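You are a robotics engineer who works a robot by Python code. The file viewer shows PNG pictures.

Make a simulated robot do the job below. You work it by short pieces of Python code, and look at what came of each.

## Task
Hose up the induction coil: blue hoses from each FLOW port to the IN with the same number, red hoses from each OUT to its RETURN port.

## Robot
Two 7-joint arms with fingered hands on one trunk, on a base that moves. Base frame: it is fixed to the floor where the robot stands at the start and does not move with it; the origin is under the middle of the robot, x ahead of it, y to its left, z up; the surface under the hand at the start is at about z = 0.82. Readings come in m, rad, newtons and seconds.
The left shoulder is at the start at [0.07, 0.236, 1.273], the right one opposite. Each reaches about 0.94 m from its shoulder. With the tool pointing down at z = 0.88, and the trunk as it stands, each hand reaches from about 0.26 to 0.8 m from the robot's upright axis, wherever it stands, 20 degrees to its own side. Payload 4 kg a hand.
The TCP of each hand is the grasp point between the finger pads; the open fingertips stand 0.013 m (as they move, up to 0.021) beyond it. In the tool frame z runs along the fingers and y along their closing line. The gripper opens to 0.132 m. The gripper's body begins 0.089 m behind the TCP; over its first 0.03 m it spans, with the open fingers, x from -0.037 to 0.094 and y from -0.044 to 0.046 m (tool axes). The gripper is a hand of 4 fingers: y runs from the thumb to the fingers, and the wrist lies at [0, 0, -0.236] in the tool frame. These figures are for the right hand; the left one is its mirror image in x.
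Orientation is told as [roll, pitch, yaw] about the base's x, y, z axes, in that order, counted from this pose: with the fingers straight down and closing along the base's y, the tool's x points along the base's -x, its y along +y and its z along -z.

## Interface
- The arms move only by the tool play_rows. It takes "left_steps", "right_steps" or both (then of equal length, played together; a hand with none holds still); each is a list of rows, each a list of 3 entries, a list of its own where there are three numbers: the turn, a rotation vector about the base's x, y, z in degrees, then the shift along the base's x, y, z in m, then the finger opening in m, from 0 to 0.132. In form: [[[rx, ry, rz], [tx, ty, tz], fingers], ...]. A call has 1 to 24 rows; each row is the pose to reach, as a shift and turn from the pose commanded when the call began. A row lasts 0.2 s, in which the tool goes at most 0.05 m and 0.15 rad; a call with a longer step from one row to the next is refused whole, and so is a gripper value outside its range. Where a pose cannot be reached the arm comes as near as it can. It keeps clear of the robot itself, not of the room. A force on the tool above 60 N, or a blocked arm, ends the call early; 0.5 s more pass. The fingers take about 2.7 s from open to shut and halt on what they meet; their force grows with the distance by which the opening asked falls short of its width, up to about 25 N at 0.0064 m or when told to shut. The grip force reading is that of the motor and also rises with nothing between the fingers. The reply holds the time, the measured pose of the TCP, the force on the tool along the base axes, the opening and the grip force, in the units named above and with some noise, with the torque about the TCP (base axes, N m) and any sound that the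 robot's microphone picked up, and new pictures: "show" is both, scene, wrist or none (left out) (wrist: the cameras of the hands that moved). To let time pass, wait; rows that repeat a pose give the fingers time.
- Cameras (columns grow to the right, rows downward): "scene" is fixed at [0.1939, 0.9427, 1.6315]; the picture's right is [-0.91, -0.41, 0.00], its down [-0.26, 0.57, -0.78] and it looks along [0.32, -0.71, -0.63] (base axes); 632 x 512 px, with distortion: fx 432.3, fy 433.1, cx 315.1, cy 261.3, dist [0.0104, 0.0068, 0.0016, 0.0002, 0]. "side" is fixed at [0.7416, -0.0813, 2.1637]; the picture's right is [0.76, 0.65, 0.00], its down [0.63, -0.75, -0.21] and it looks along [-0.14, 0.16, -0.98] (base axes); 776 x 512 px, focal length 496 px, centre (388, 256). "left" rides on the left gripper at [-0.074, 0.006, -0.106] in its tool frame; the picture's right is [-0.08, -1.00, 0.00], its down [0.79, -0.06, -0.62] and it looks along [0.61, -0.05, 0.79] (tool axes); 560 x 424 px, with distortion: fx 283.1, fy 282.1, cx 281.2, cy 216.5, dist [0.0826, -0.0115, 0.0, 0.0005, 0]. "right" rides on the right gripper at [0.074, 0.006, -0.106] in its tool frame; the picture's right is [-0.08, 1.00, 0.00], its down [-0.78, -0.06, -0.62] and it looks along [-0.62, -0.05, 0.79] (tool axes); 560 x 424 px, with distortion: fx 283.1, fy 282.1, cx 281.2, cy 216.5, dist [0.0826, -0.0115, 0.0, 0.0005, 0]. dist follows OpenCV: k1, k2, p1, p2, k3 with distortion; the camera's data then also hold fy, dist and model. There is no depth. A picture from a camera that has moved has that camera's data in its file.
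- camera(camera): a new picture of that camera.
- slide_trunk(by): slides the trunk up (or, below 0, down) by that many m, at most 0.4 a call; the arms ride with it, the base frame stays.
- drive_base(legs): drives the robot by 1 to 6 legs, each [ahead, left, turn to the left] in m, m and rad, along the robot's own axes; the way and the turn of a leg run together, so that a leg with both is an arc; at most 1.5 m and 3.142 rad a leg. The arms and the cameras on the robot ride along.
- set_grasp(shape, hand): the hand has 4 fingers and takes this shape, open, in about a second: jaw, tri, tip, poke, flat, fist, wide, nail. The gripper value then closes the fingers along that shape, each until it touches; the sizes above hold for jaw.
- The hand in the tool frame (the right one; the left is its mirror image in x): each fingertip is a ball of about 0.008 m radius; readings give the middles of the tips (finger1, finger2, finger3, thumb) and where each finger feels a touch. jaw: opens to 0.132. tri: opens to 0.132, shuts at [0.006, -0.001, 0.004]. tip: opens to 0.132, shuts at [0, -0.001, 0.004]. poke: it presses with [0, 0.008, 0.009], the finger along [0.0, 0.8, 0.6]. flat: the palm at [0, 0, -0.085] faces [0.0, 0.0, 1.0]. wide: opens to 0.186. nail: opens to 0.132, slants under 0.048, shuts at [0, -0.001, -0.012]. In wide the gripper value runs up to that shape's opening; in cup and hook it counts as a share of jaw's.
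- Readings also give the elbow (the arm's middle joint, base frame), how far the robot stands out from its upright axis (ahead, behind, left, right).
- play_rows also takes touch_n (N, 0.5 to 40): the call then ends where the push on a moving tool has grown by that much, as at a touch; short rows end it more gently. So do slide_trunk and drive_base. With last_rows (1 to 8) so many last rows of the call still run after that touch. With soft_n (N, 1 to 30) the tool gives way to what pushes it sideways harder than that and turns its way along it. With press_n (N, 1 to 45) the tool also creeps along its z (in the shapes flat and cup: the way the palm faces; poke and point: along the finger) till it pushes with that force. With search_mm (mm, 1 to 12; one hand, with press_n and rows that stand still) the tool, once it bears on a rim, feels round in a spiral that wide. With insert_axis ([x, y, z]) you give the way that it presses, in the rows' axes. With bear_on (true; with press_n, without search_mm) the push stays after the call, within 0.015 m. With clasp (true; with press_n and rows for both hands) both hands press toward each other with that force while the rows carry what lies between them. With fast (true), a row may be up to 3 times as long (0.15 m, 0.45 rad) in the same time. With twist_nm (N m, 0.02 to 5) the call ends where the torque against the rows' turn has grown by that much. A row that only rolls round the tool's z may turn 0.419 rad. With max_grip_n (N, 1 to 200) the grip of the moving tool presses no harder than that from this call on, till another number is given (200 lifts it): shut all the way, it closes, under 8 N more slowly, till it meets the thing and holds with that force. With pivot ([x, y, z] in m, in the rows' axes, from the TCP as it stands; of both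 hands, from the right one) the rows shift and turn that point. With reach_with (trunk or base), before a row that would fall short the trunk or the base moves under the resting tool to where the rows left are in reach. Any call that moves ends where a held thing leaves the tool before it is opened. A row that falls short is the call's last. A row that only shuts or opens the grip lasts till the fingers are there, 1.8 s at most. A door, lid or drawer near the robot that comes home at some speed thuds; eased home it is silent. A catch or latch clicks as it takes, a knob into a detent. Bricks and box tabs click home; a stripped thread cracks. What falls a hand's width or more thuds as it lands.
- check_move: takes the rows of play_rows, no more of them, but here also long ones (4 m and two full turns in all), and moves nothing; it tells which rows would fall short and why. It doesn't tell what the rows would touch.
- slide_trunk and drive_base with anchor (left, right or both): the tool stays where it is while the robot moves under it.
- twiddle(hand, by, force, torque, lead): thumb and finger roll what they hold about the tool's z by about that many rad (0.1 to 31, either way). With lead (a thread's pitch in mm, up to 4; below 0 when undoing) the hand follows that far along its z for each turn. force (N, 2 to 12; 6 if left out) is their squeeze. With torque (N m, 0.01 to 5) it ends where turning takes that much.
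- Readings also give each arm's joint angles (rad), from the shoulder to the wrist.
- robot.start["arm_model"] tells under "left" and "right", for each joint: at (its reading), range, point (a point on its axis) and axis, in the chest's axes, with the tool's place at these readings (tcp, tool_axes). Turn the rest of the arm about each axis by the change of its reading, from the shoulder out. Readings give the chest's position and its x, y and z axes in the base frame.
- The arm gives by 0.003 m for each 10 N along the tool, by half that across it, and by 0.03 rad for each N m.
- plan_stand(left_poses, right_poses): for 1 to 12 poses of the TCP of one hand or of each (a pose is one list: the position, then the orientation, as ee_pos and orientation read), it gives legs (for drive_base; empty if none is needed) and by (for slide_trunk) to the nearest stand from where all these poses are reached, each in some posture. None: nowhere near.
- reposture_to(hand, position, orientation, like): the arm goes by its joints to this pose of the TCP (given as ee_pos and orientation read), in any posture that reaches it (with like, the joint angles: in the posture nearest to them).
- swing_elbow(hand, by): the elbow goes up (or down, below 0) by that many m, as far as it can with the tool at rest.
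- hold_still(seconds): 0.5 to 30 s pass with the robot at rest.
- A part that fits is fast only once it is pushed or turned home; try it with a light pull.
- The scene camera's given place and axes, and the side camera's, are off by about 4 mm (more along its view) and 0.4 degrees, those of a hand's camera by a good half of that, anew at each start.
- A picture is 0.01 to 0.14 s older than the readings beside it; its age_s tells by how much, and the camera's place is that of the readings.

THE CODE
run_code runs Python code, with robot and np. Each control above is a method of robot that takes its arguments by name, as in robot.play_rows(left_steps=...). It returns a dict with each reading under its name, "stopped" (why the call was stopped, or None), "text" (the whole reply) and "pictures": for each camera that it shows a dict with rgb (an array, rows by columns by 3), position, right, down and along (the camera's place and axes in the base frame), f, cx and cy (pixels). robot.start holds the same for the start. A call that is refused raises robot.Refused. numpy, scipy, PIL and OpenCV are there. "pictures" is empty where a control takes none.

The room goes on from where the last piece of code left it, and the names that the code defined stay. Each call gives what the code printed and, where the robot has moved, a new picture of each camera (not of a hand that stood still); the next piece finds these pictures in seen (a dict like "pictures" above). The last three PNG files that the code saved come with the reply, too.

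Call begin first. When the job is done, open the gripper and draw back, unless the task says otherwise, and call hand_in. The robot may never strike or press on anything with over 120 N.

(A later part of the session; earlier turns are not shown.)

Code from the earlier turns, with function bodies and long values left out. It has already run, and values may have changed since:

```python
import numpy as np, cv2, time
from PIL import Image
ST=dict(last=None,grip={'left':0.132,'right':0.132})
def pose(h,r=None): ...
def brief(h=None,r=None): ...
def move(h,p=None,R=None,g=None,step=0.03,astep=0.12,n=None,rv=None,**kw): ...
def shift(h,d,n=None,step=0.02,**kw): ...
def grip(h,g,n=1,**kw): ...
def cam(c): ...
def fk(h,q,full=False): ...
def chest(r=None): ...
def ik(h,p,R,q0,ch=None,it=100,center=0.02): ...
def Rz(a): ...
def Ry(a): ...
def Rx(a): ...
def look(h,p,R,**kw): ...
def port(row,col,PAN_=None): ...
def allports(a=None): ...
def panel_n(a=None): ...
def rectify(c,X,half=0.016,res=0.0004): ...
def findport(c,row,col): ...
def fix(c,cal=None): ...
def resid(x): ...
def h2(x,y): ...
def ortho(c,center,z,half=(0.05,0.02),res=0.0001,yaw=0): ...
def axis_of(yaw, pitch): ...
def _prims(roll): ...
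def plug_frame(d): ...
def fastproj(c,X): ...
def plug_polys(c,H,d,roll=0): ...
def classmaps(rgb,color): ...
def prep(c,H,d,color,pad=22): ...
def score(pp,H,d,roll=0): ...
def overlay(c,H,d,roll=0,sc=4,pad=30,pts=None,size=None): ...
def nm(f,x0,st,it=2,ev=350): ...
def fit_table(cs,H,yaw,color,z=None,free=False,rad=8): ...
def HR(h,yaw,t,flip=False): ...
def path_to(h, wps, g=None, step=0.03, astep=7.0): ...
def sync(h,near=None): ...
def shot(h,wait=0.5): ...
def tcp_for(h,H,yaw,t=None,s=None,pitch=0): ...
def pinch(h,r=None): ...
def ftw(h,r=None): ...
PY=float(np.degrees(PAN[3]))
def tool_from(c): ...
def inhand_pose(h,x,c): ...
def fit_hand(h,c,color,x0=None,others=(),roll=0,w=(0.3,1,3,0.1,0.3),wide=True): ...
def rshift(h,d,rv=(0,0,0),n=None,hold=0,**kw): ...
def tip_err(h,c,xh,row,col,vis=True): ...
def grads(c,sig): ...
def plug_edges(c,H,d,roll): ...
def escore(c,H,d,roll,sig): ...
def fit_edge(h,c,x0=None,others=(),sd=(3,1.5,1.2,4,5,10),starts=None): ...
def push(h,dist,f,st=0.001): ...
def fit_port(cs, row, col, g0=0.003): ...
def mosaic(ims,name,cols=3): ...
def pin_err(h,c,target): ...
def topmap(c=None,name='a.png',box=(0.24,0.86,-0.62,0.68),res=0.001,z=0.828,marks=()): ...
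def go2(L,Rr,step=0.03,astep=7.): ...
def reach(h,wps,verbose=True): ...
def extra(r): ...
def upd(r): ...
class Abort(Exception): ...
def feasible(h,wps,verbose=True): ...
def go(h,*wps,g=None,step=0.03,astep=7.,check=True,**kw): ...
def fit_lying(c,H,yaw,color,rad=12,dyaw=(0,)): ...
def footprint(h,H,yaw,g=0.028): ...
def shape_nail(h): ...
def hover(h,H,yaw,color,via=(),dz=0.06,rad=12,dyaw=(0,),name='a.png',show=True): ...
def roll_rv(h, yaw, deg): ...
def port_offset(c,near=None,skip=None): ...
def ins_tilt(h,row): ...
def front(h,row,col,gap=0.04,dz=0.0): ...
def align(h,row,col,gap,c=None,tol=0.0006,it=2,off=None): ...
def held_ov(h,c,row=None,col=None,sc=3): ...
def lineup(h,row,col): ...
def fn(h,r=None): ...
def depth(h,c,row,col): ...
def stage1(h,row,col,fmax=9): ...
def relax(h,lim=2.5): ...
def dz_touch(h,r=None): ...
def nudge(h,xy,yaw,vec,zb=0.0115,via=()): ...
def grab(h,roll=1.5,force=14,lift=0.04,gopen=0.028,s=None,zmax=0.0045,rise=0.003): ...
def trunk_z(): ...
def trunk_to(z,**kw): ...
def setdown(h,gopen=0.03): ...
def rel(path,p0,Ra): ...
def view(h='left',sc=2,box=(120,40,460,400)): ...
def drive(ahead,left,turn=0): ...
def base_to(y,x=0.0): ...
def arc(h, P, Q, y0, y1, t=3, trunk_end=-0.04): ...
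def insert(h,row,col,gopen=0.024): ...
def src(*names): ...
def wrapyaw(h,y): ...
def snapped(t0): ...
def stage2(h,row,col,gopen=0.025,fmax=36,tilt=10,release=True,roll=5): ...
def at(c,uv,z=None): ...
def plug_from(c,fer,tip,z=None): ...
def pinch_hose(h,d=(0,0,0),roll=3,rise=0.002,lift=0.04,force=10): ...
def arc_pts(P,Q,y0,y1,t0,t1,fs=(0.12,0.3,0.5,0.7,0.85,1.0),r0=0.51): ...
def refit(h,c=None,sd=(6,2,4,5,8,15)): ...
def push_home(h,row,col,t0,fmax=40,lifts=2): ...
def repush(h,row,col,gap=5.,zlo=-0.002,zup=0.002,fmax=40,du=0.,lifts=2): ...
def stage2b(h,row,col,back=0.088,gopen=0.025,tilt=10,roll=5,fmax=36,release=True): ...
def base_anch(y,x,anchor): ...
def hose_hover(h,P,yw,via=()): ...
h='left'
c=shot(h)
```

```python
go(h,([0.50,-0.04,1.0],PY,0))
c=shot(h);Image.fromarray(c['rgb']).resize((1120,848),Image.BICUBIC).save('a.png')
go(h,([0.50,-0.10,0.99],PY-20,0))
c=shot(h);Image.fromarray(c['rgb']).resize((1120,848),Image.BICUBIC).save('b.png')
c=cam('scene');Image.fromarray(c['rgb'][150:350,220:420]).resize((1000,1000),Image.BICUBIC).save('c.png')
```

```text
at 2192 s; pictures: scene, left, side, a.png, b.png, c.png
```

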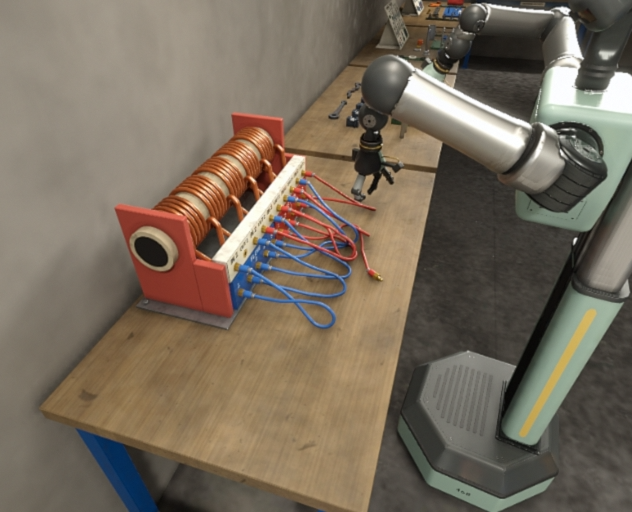

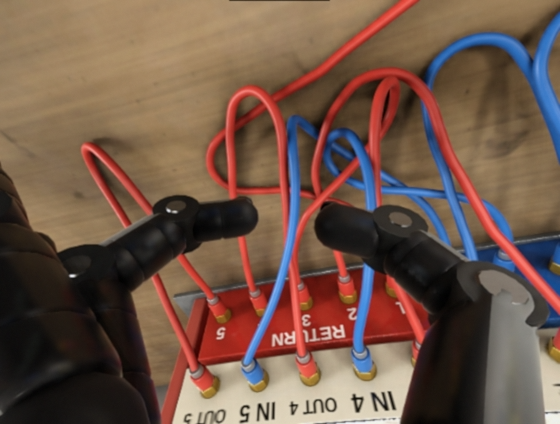

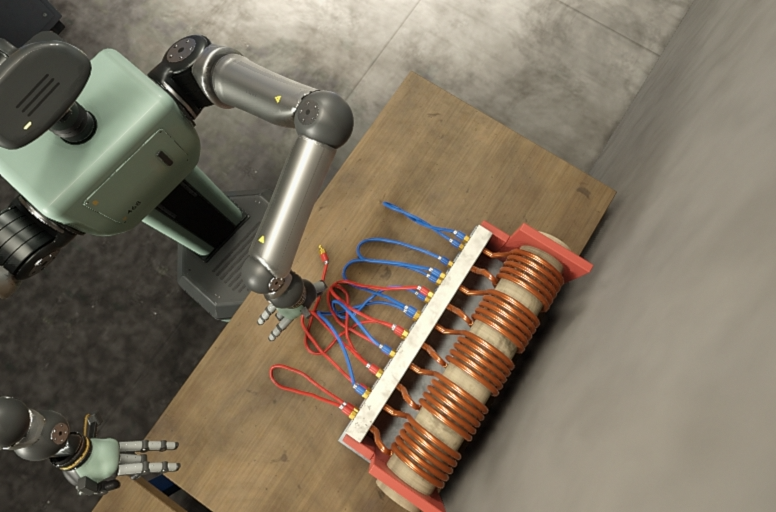

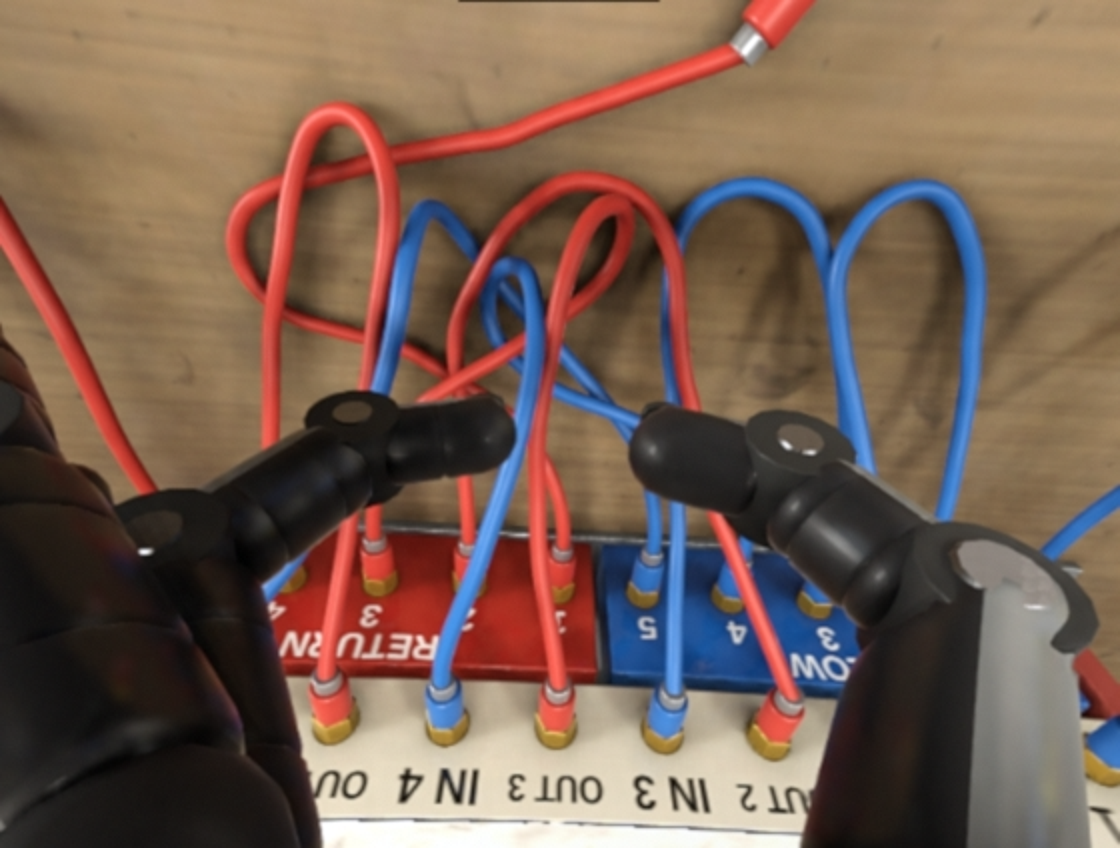

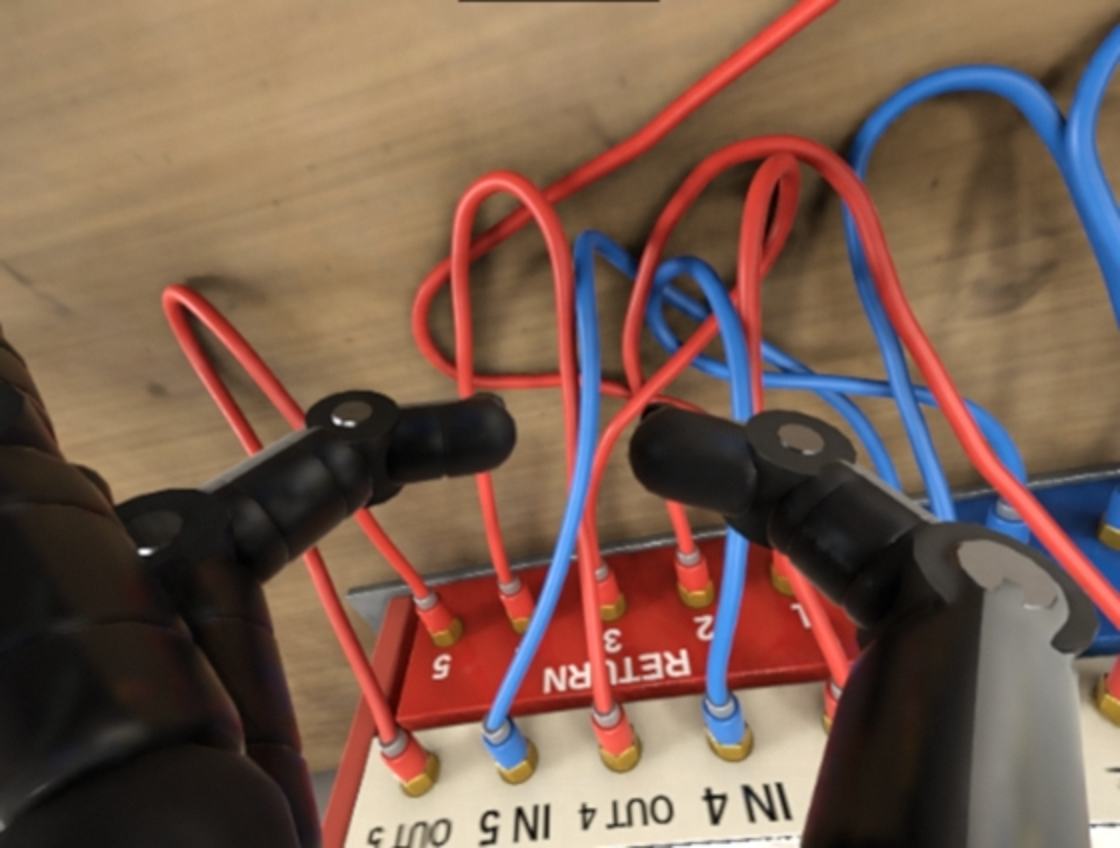

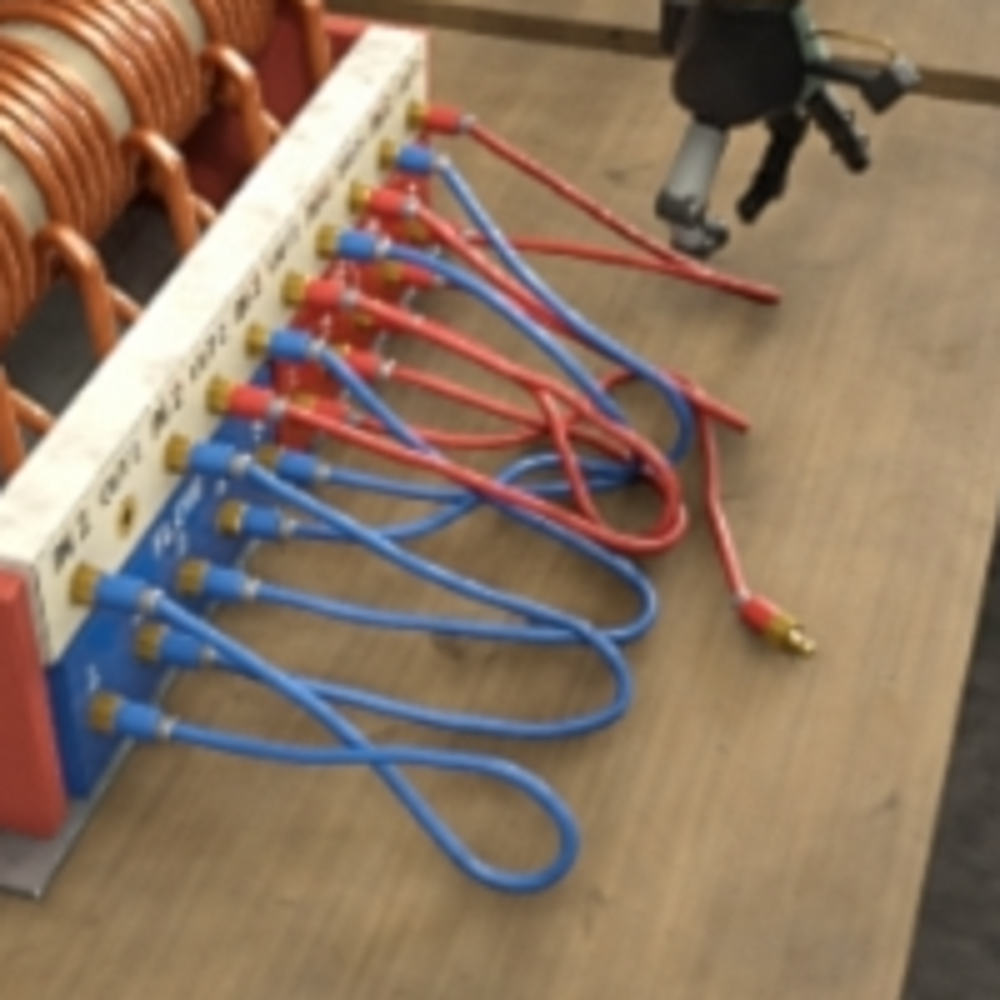

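```python
print([ (k,v) for k,v in ST['last'].items() if 'stands' in k or 'out' in k])
go(h,([0.50,0.0,1.06],PY,12),([0.49,0.32,1.12],25,30))
base_to(0.22,-0.02)
sync('left');sync('right')
print(pose('left')[0],pose('right')[0],ST['last']['right_joint angles'])
c=cam('side');im=topmap(c,None,(0.26,0.82,-0.42,0.52),0.0008);Image.fromarray(im).save('a.png')
```

```text
[('stands out', [0.566, 0.288, 0.345, 0.648])]
base [-0.0121, 0.2247, -0.008]
[0.4733 0.6695 1.1182] [ 0.4814 -0.233   1.1127] [2.794, 1.314, -2.505, 2.187, -1.438, -0.161, 1.18]
at 2198 s; pictures: scene, right, left, side, a.png
```

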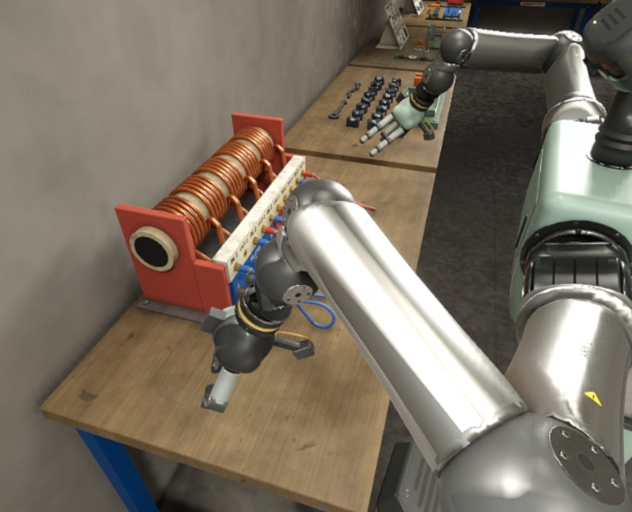

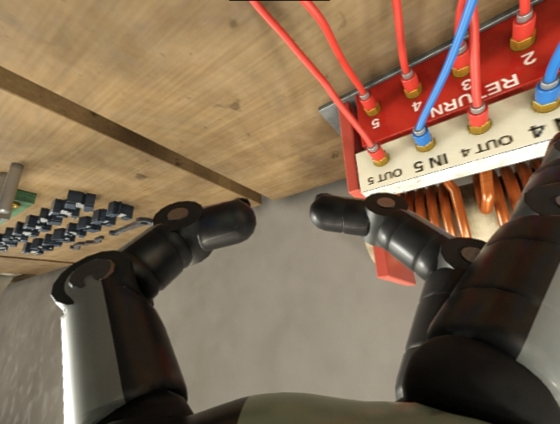

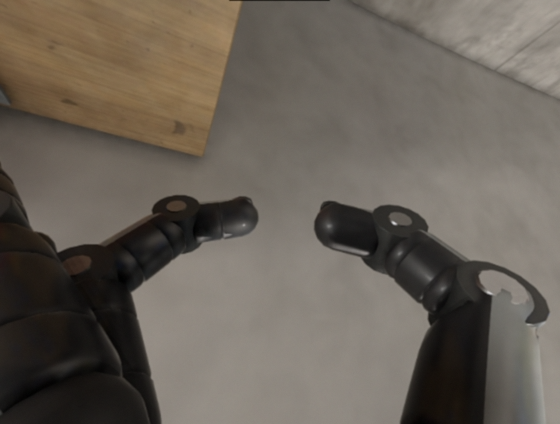

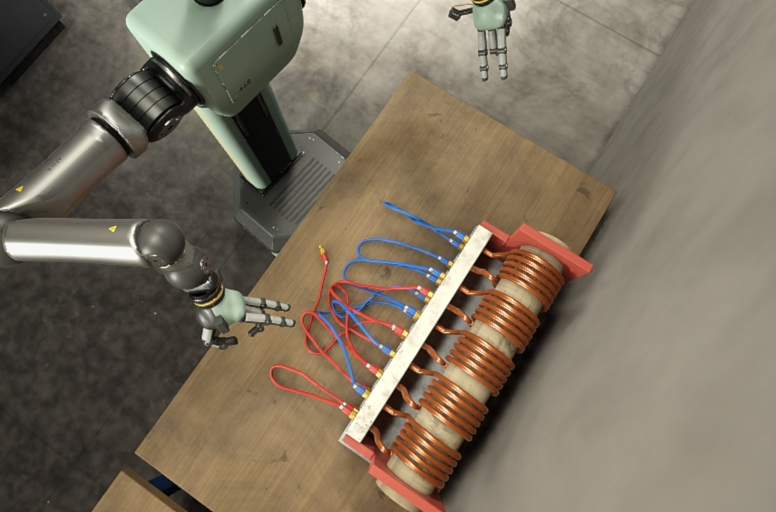

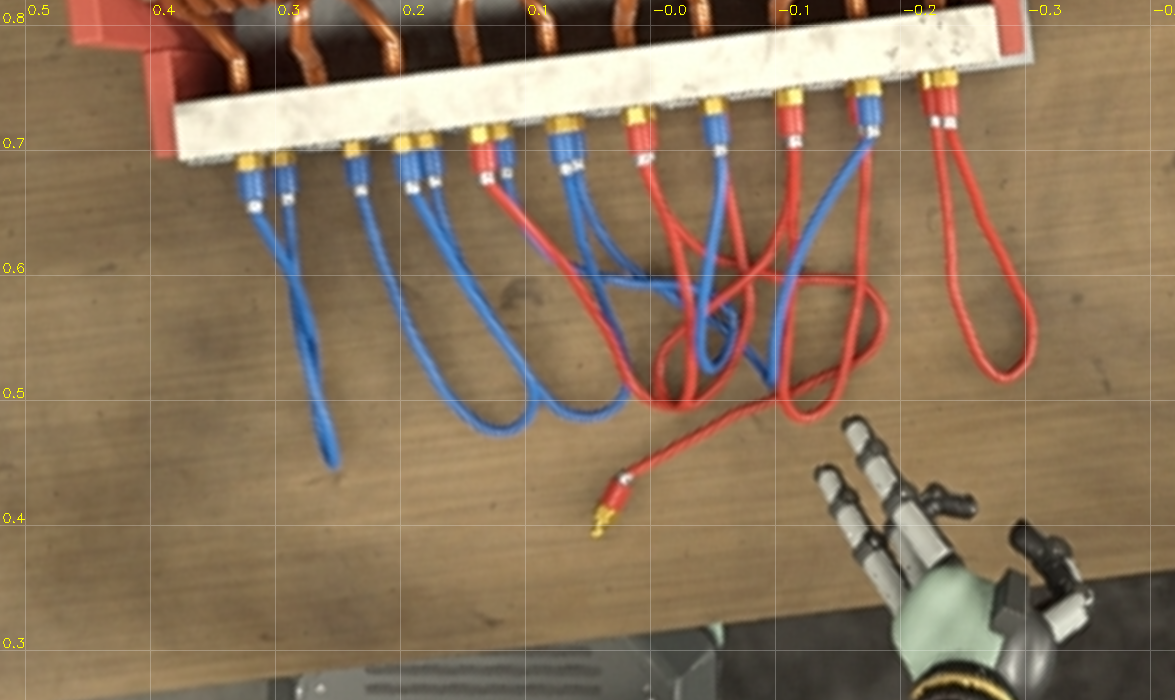

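```python
h='right'
go(h,([0.50,-0.15,1.02],10,12),([0.47,-0.05,0.99],80,4))
f=hover(h,(0.408,0.037),154,'red',dyaw=(-8,0,8))
print(ST['last']['right_joint angles'],trunk_z())
```

```text
hover [0.4029 0.037  0.8292] yaw 152.7 pitch 0.4 roll 23.1 v 789 e 80
[1.866, 0.663, -2.206, 2.012, -1.059, 0.077, -1.408] -0.012399999999999967
at 2206 s; pictures: scene, right, side, a.png
```

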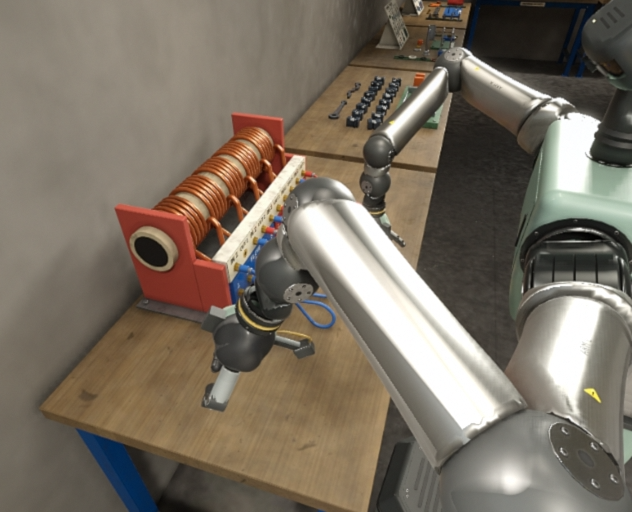

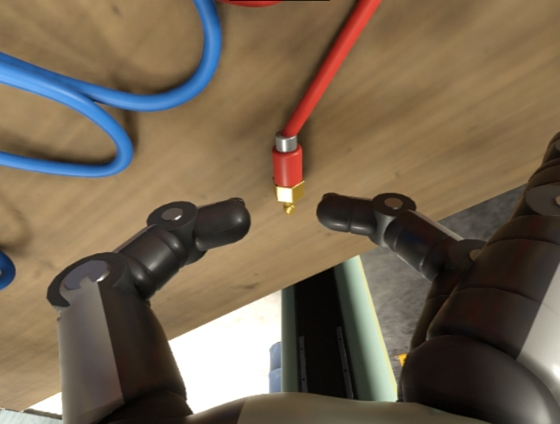

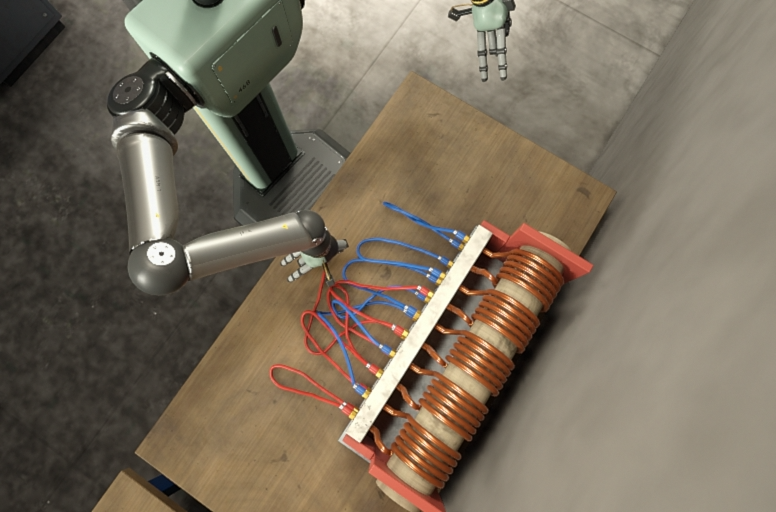

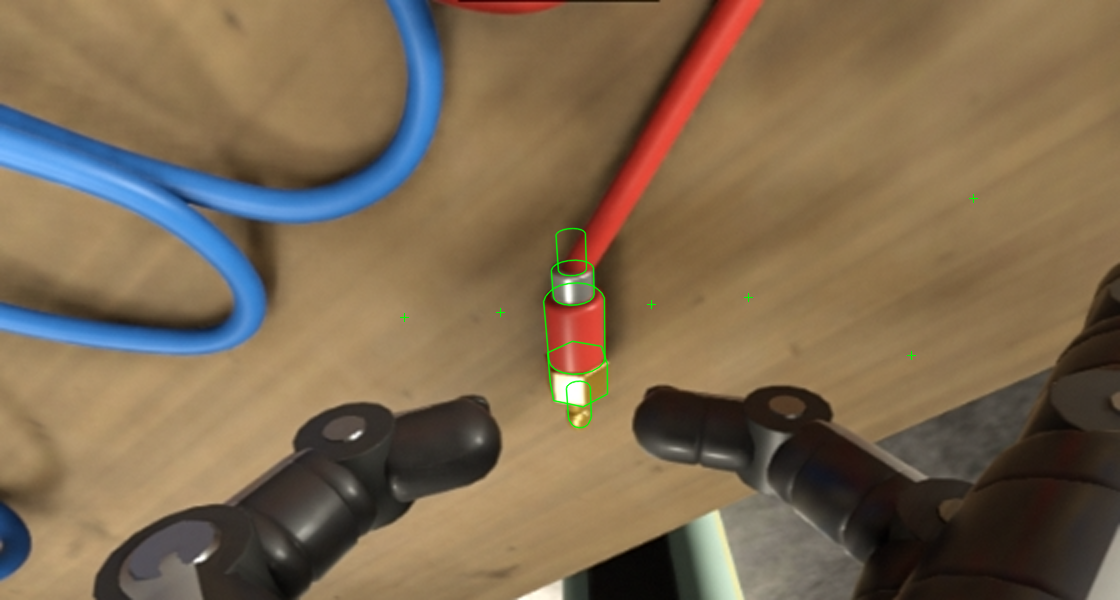

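```python
xh=grab(h)
```

```text
down: ball height -1.0 mm [0.5, -0.6, 3.2] [None, None, None, [0.0002, -0.0229, -0.0027]]
 open: xh [32.4  0.  -4.2  0.2 -1.5 14.2] e 100 True
 shut 0.015 [-0.2, 0.1, 1.4] ([-0.0005, 0.008, -0.0076], [0.0002, -0.0117, -0.0087])
 xh [28.4 -0.4 -6.9  1.  -0.3  2.4] e 95 dz -6.9 w 0.0106
at 2219 s; pictures: scene, right, side, b.png
```

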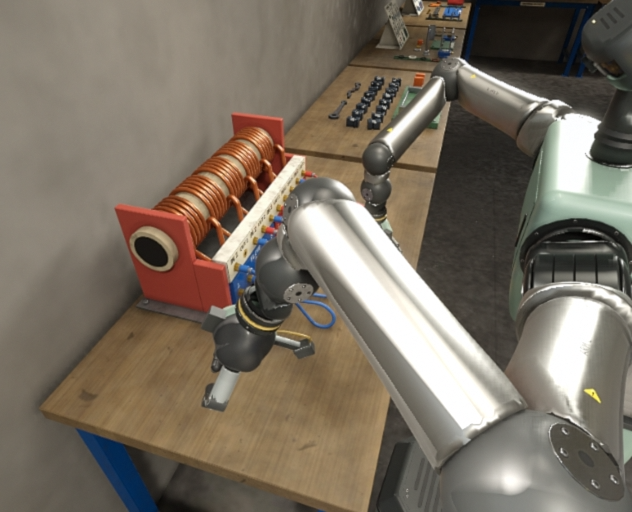

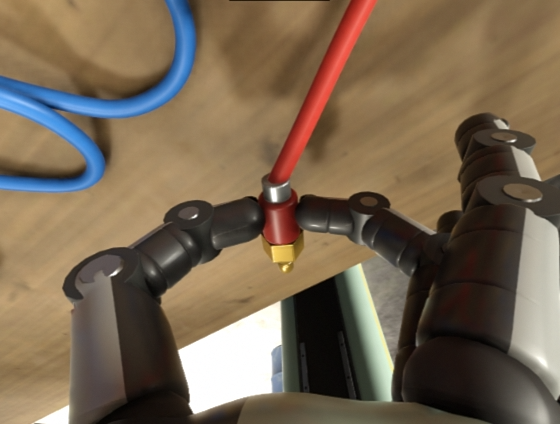

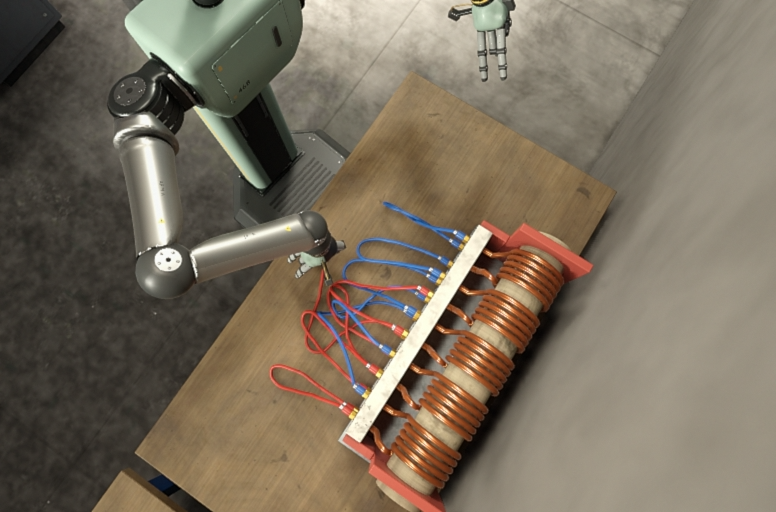

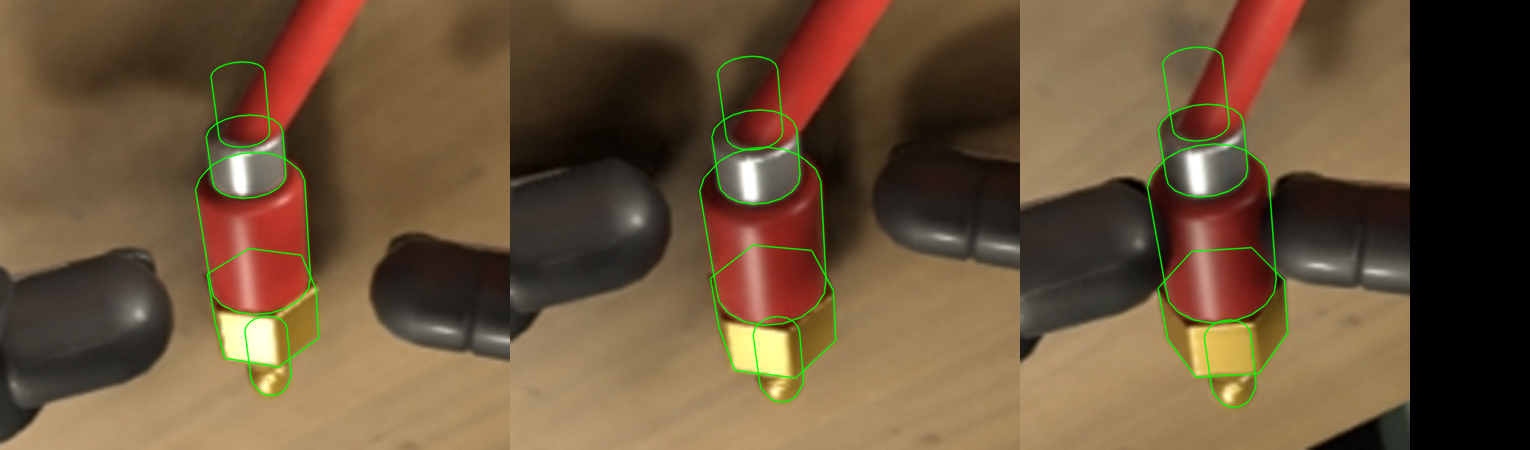

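```python
print(pose(h)[0],ST['last']['right_force'])
r=go(h,([0.37,0.07,0.875],152,3),step=0.015);print(r['right_force'])
r=go(h,([0.335,0.11,0.885],150,3),step=0.015);print(r['right_force'])
c=cam('side');im=topmap(c,None,(0.26,0.82,-0.42,0.52),0.0008,z=0.85);Image.fromarray(im).save('a.png')
```

```text
[0.4268 0.0222 0.8613] [0.6, 0.5, 1.0]
[-0.1, 0.5, 0.5]
[0.3, -0.4, -0.6]
at 2222 s; pictures: scene, right, side, a.png
```

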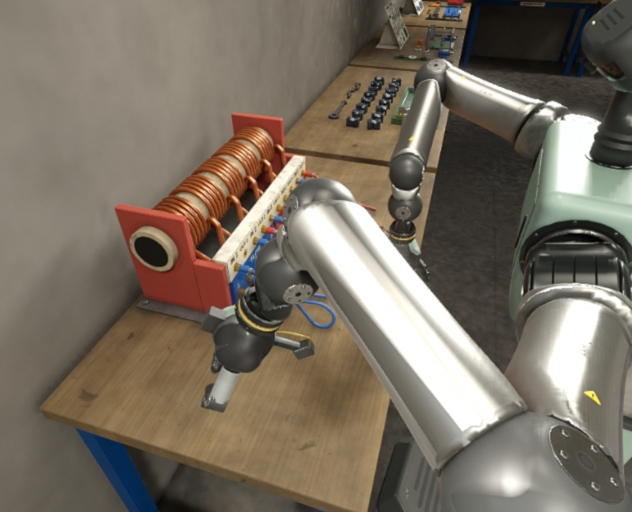

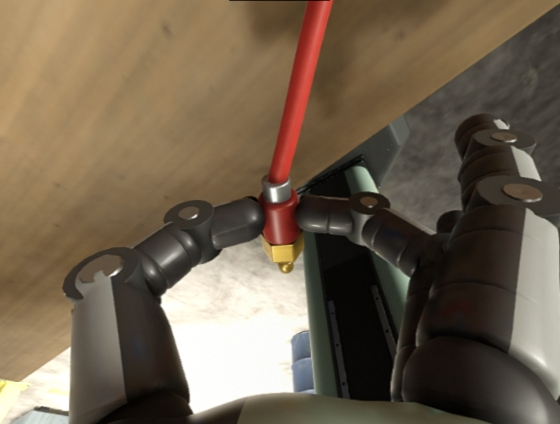

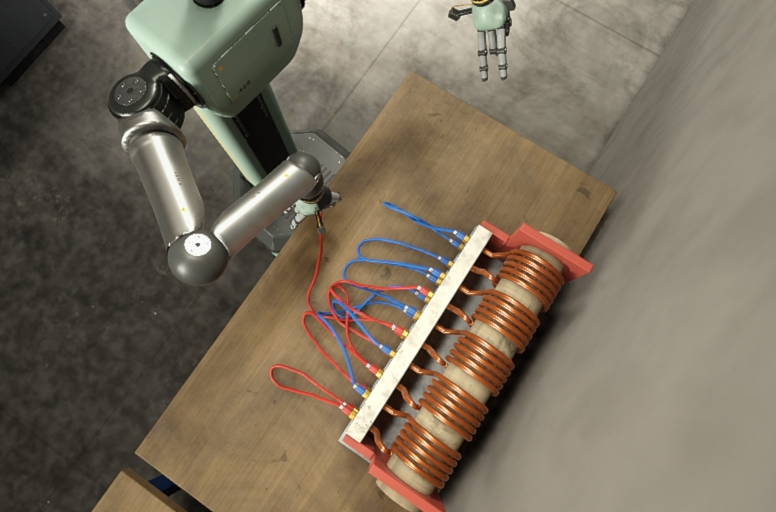

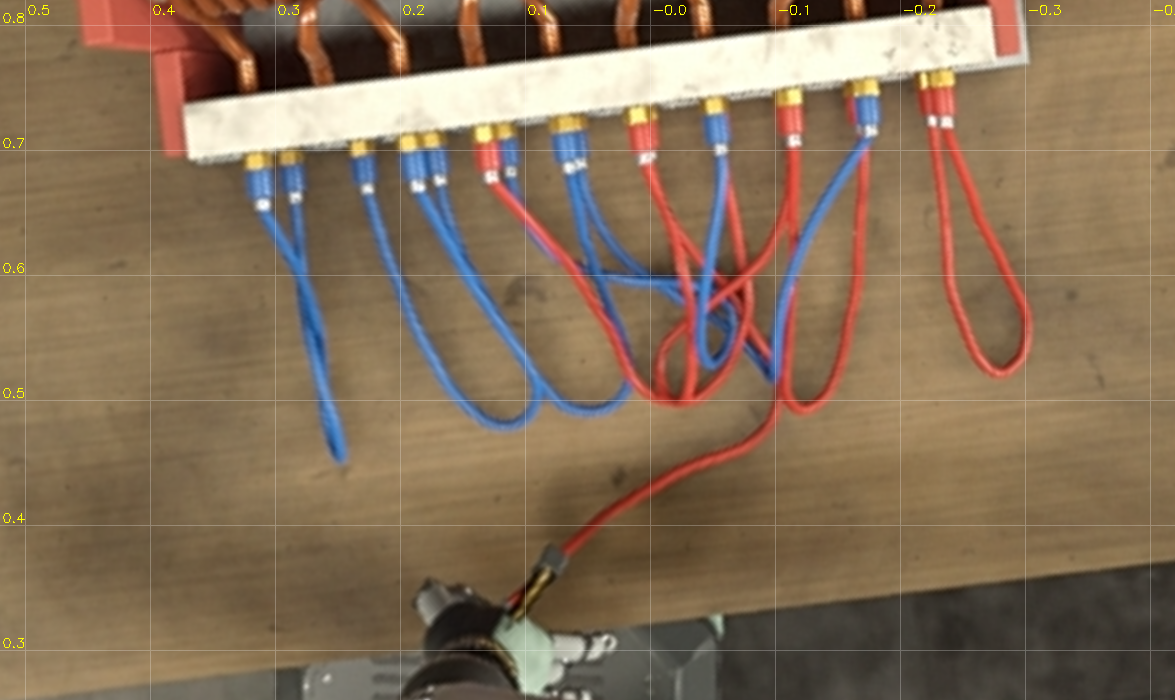

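```python
for p,yw in (([0.335,0.14,0.88],148),([0.34,0.17,0.88],145),([0.345,0.20,0.88],142)):
    r=go(h,(p,yw,3),step=0.012);print(p,r['right_force'],r['right_grip_width'])
    if np.linalg.norm(r['right_force'])>3.5: break
c=cam('side');im=topmap(c,None,(0.26,0.82,-0.42,0.52),0.0008,z=0.85);Image.fromarray(im).save('a.png')
```

```text
[0.335, 0.14, 0.88] [1.1, -0.3, -0.7] 0.0105
[0.34, 0.17, 0.88] [0.9, -0.1, -1.0] 0.0105
[0.345, 0.2, 0.88] [0.3, -0.6, -0.7] 0.0105
at 2225 s; pictures: scene, right, side, a.png
```

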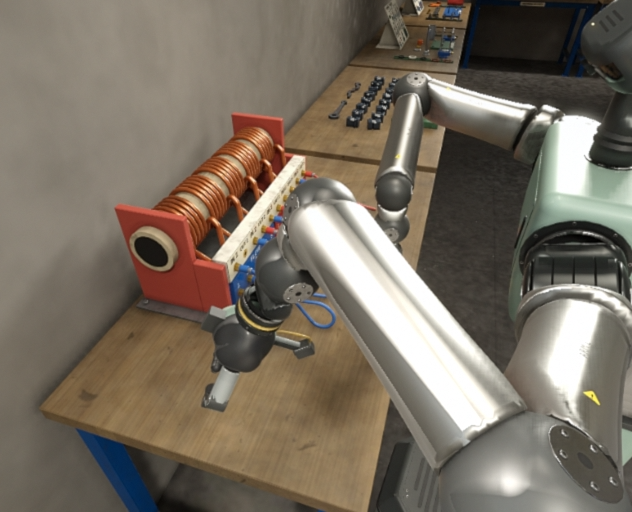

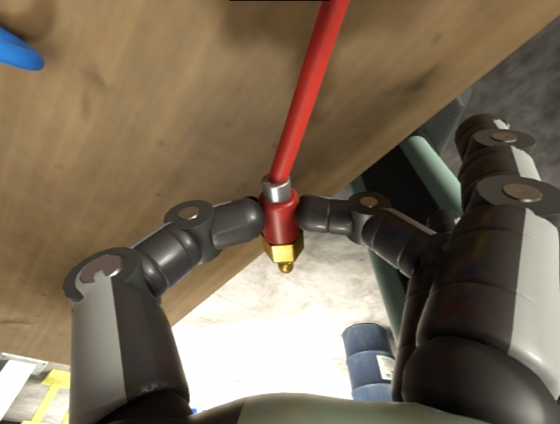

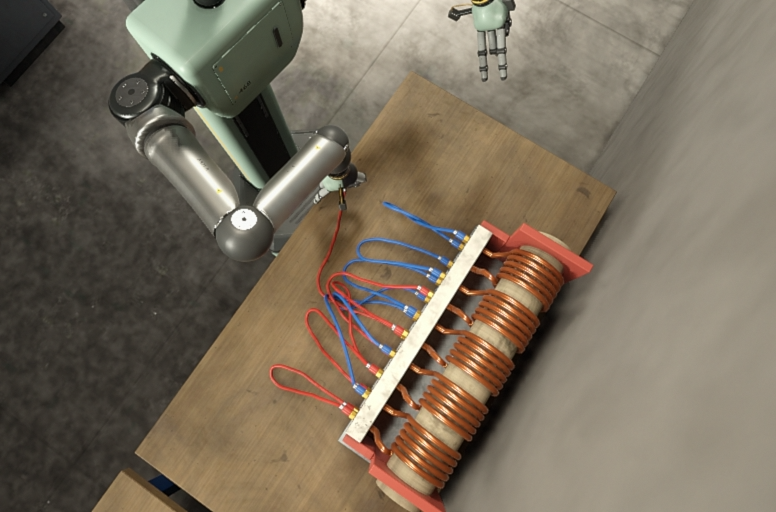

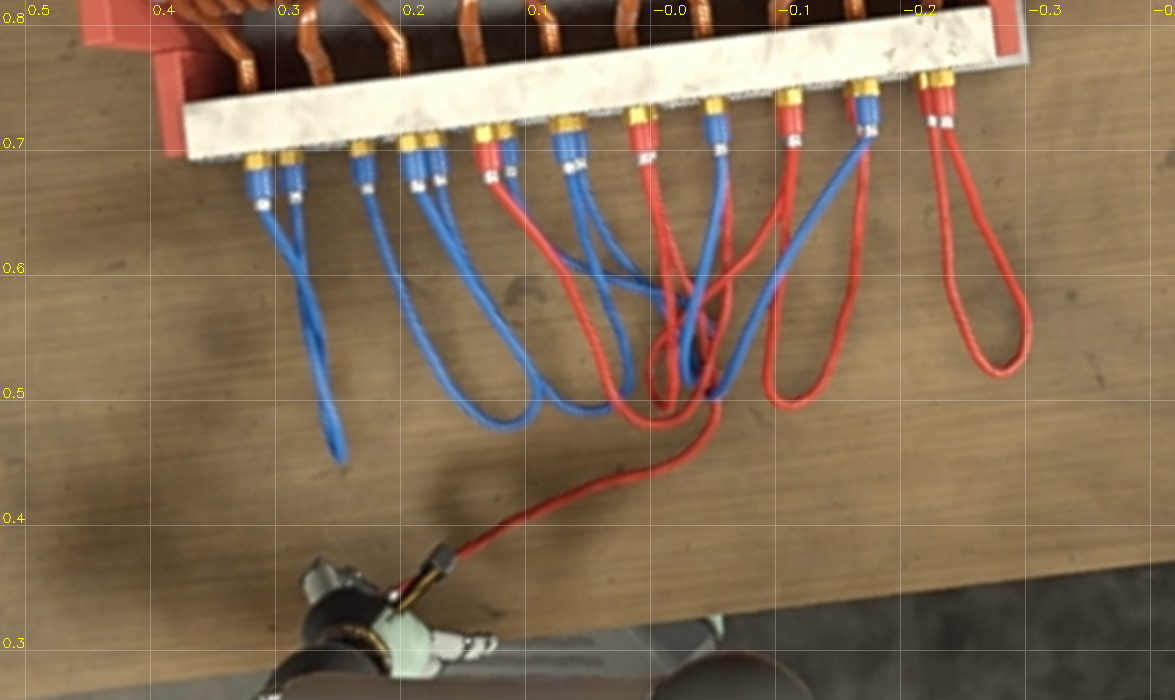

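```python
cs=[cam('side') for _ in range(4)]
m=np.mean([c['rgb'].astype(float) for c in cs],0).astype(np.uint8)
Image.fromarray(m[240:380,290:430]).resize((1120,1120),Image.LANCZOS).save('a.png')
```

```text
at 2225 s; pictures: a.png
```

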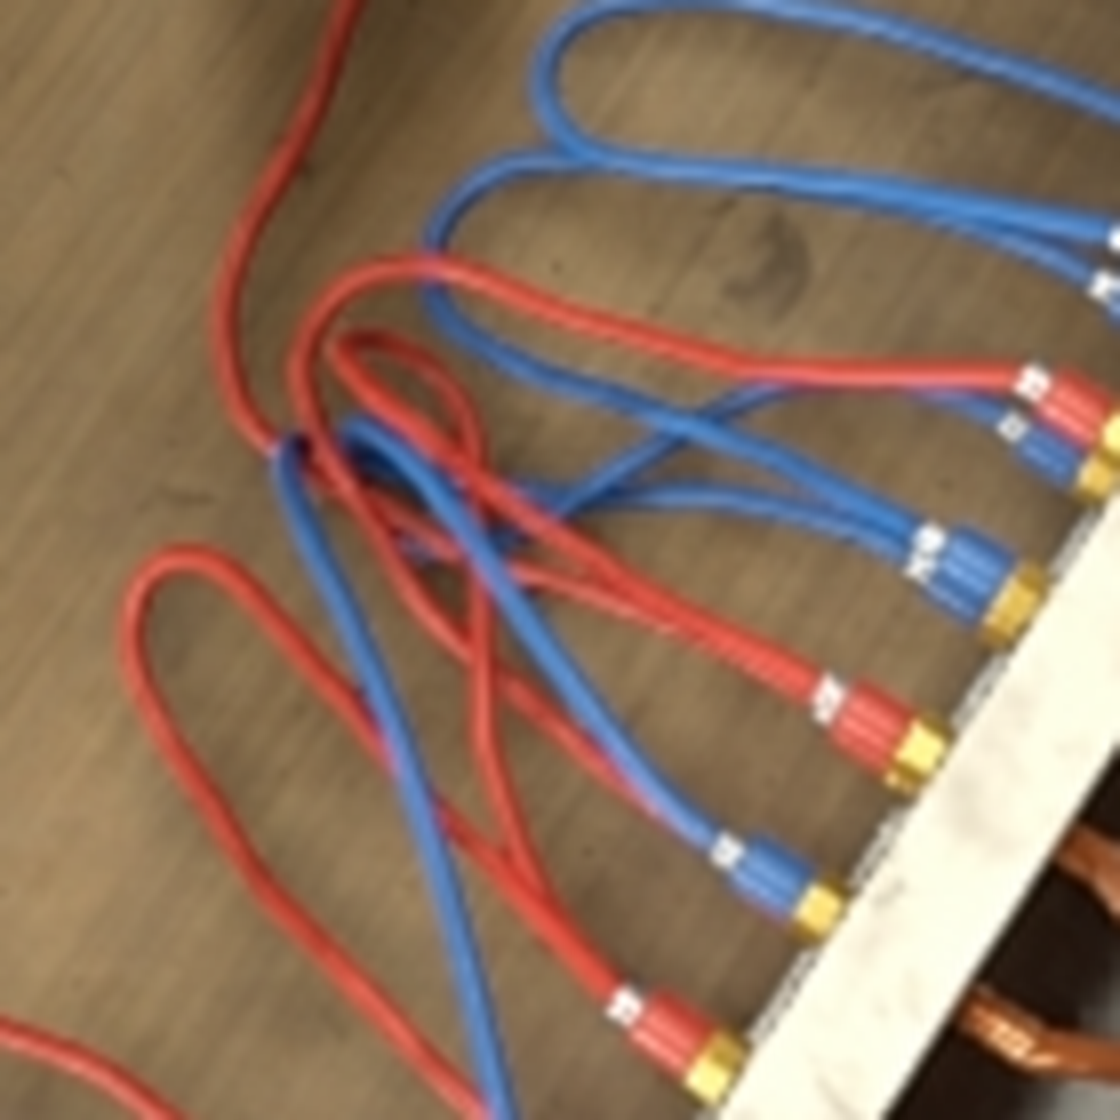

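```python
def fmean(h):
    r=upd(robot.hold_still(seconds=0.8));return np.array(r.get(h+'_mean force',r[h+'_force']))
for p,yw in (([0.35,0.19,0.93],138),([0.385,0.20,0.98],125),([0.44,0.215,1.0],105)):
    r=go(h,(p,yw,3),step=0.015);F=fmean(h);print(p,F,r['right_grip_width'])
    if np.linalg.norm(F)>3: break
c=cam('side');im=topmap(c,None,(0.26,0.82,-0.42,0.52),0.0008,z=0.87);Image.fromarray(im).save('a.png')
```

```text
[0.35, 0.19, 0.93] [ 0.09 -0.64 -0.86] 0.0105
[0.385, 0.2, 0.98] [ 0.33 -0.56 -0.98] 0.0105
[0.44, 0.215, 1.0] [-0.07 -0.67 -0.91] 0.0105
at 2232 s; pictures: scene, right, side, a.png
```

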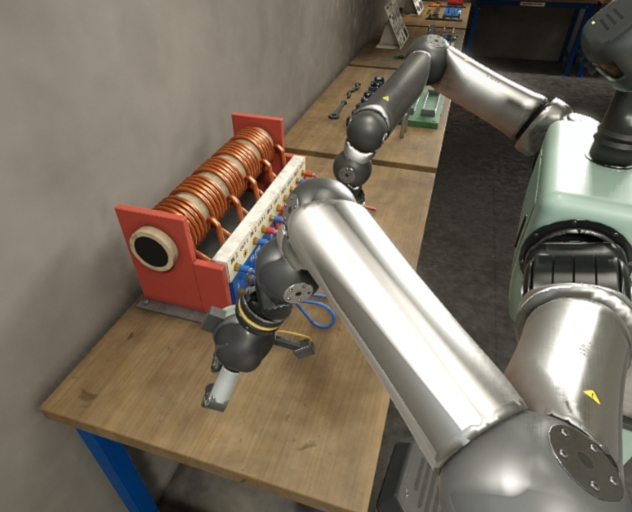

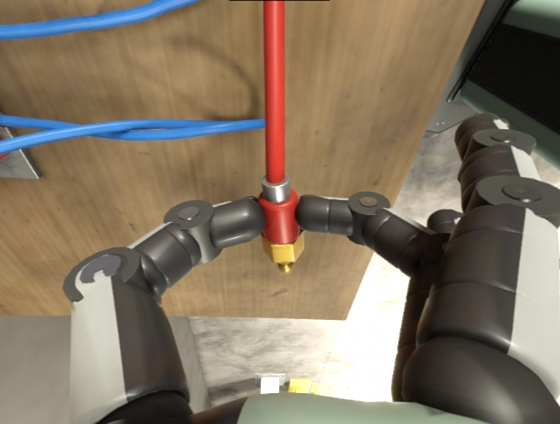

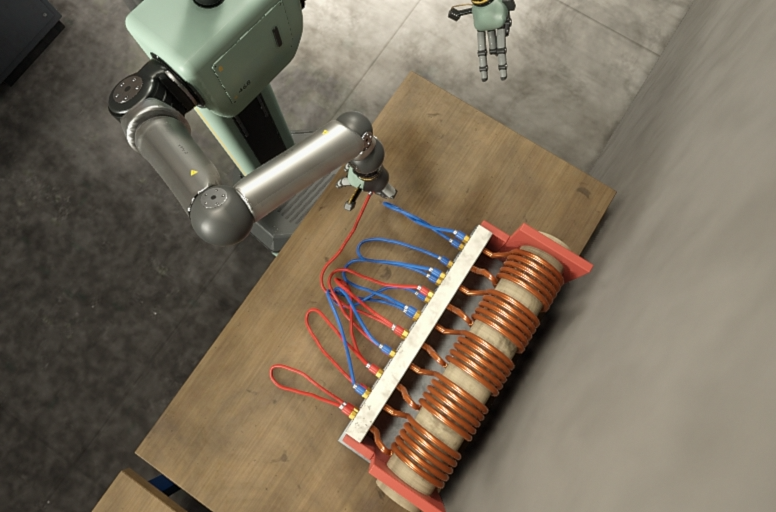

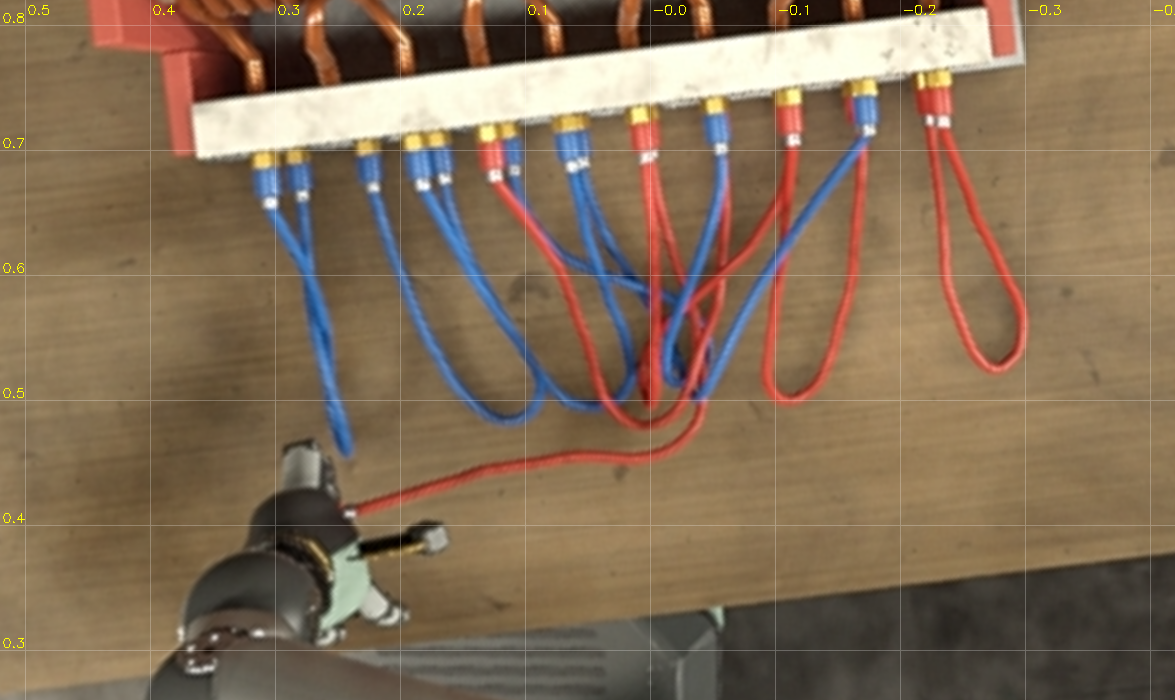

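```python
for p,yw in (([0.49,0.22,1.0],85),([0.54,0.215,1.0],65),([0.58,0.21,1.0],45)):
    r=go(h,(p,yw,4),step=0.015);F=fmean(h);print(p,F,r['right_grip_width'])
    if np.linalg.norm(F)>3: break
c=shot(h);refit(h,c)
c=cam('side');im=topmap(c,None,(0.26,0.82,-0.42,0.52),0.0008,z=0.87);Image.fromarray(im).save('a.png')
```

```text
[0.49, 0.22, 1.0] [-0.01 -0.46 -0.67] 0.0105
[0.54, 0.215, 1.0] [ 0.   -0.96 -0.79] 0.0097
[0.58, 0.21, 1.0] [-0.33 -0.92 -0.89] 0.0098
 xh [27.9 -1.1 -6.6  0.6 -0.3  2.9] e 88 dz -6.5 w 0.0098
at 2238 s; pictures: scene, right, side, a.png
```

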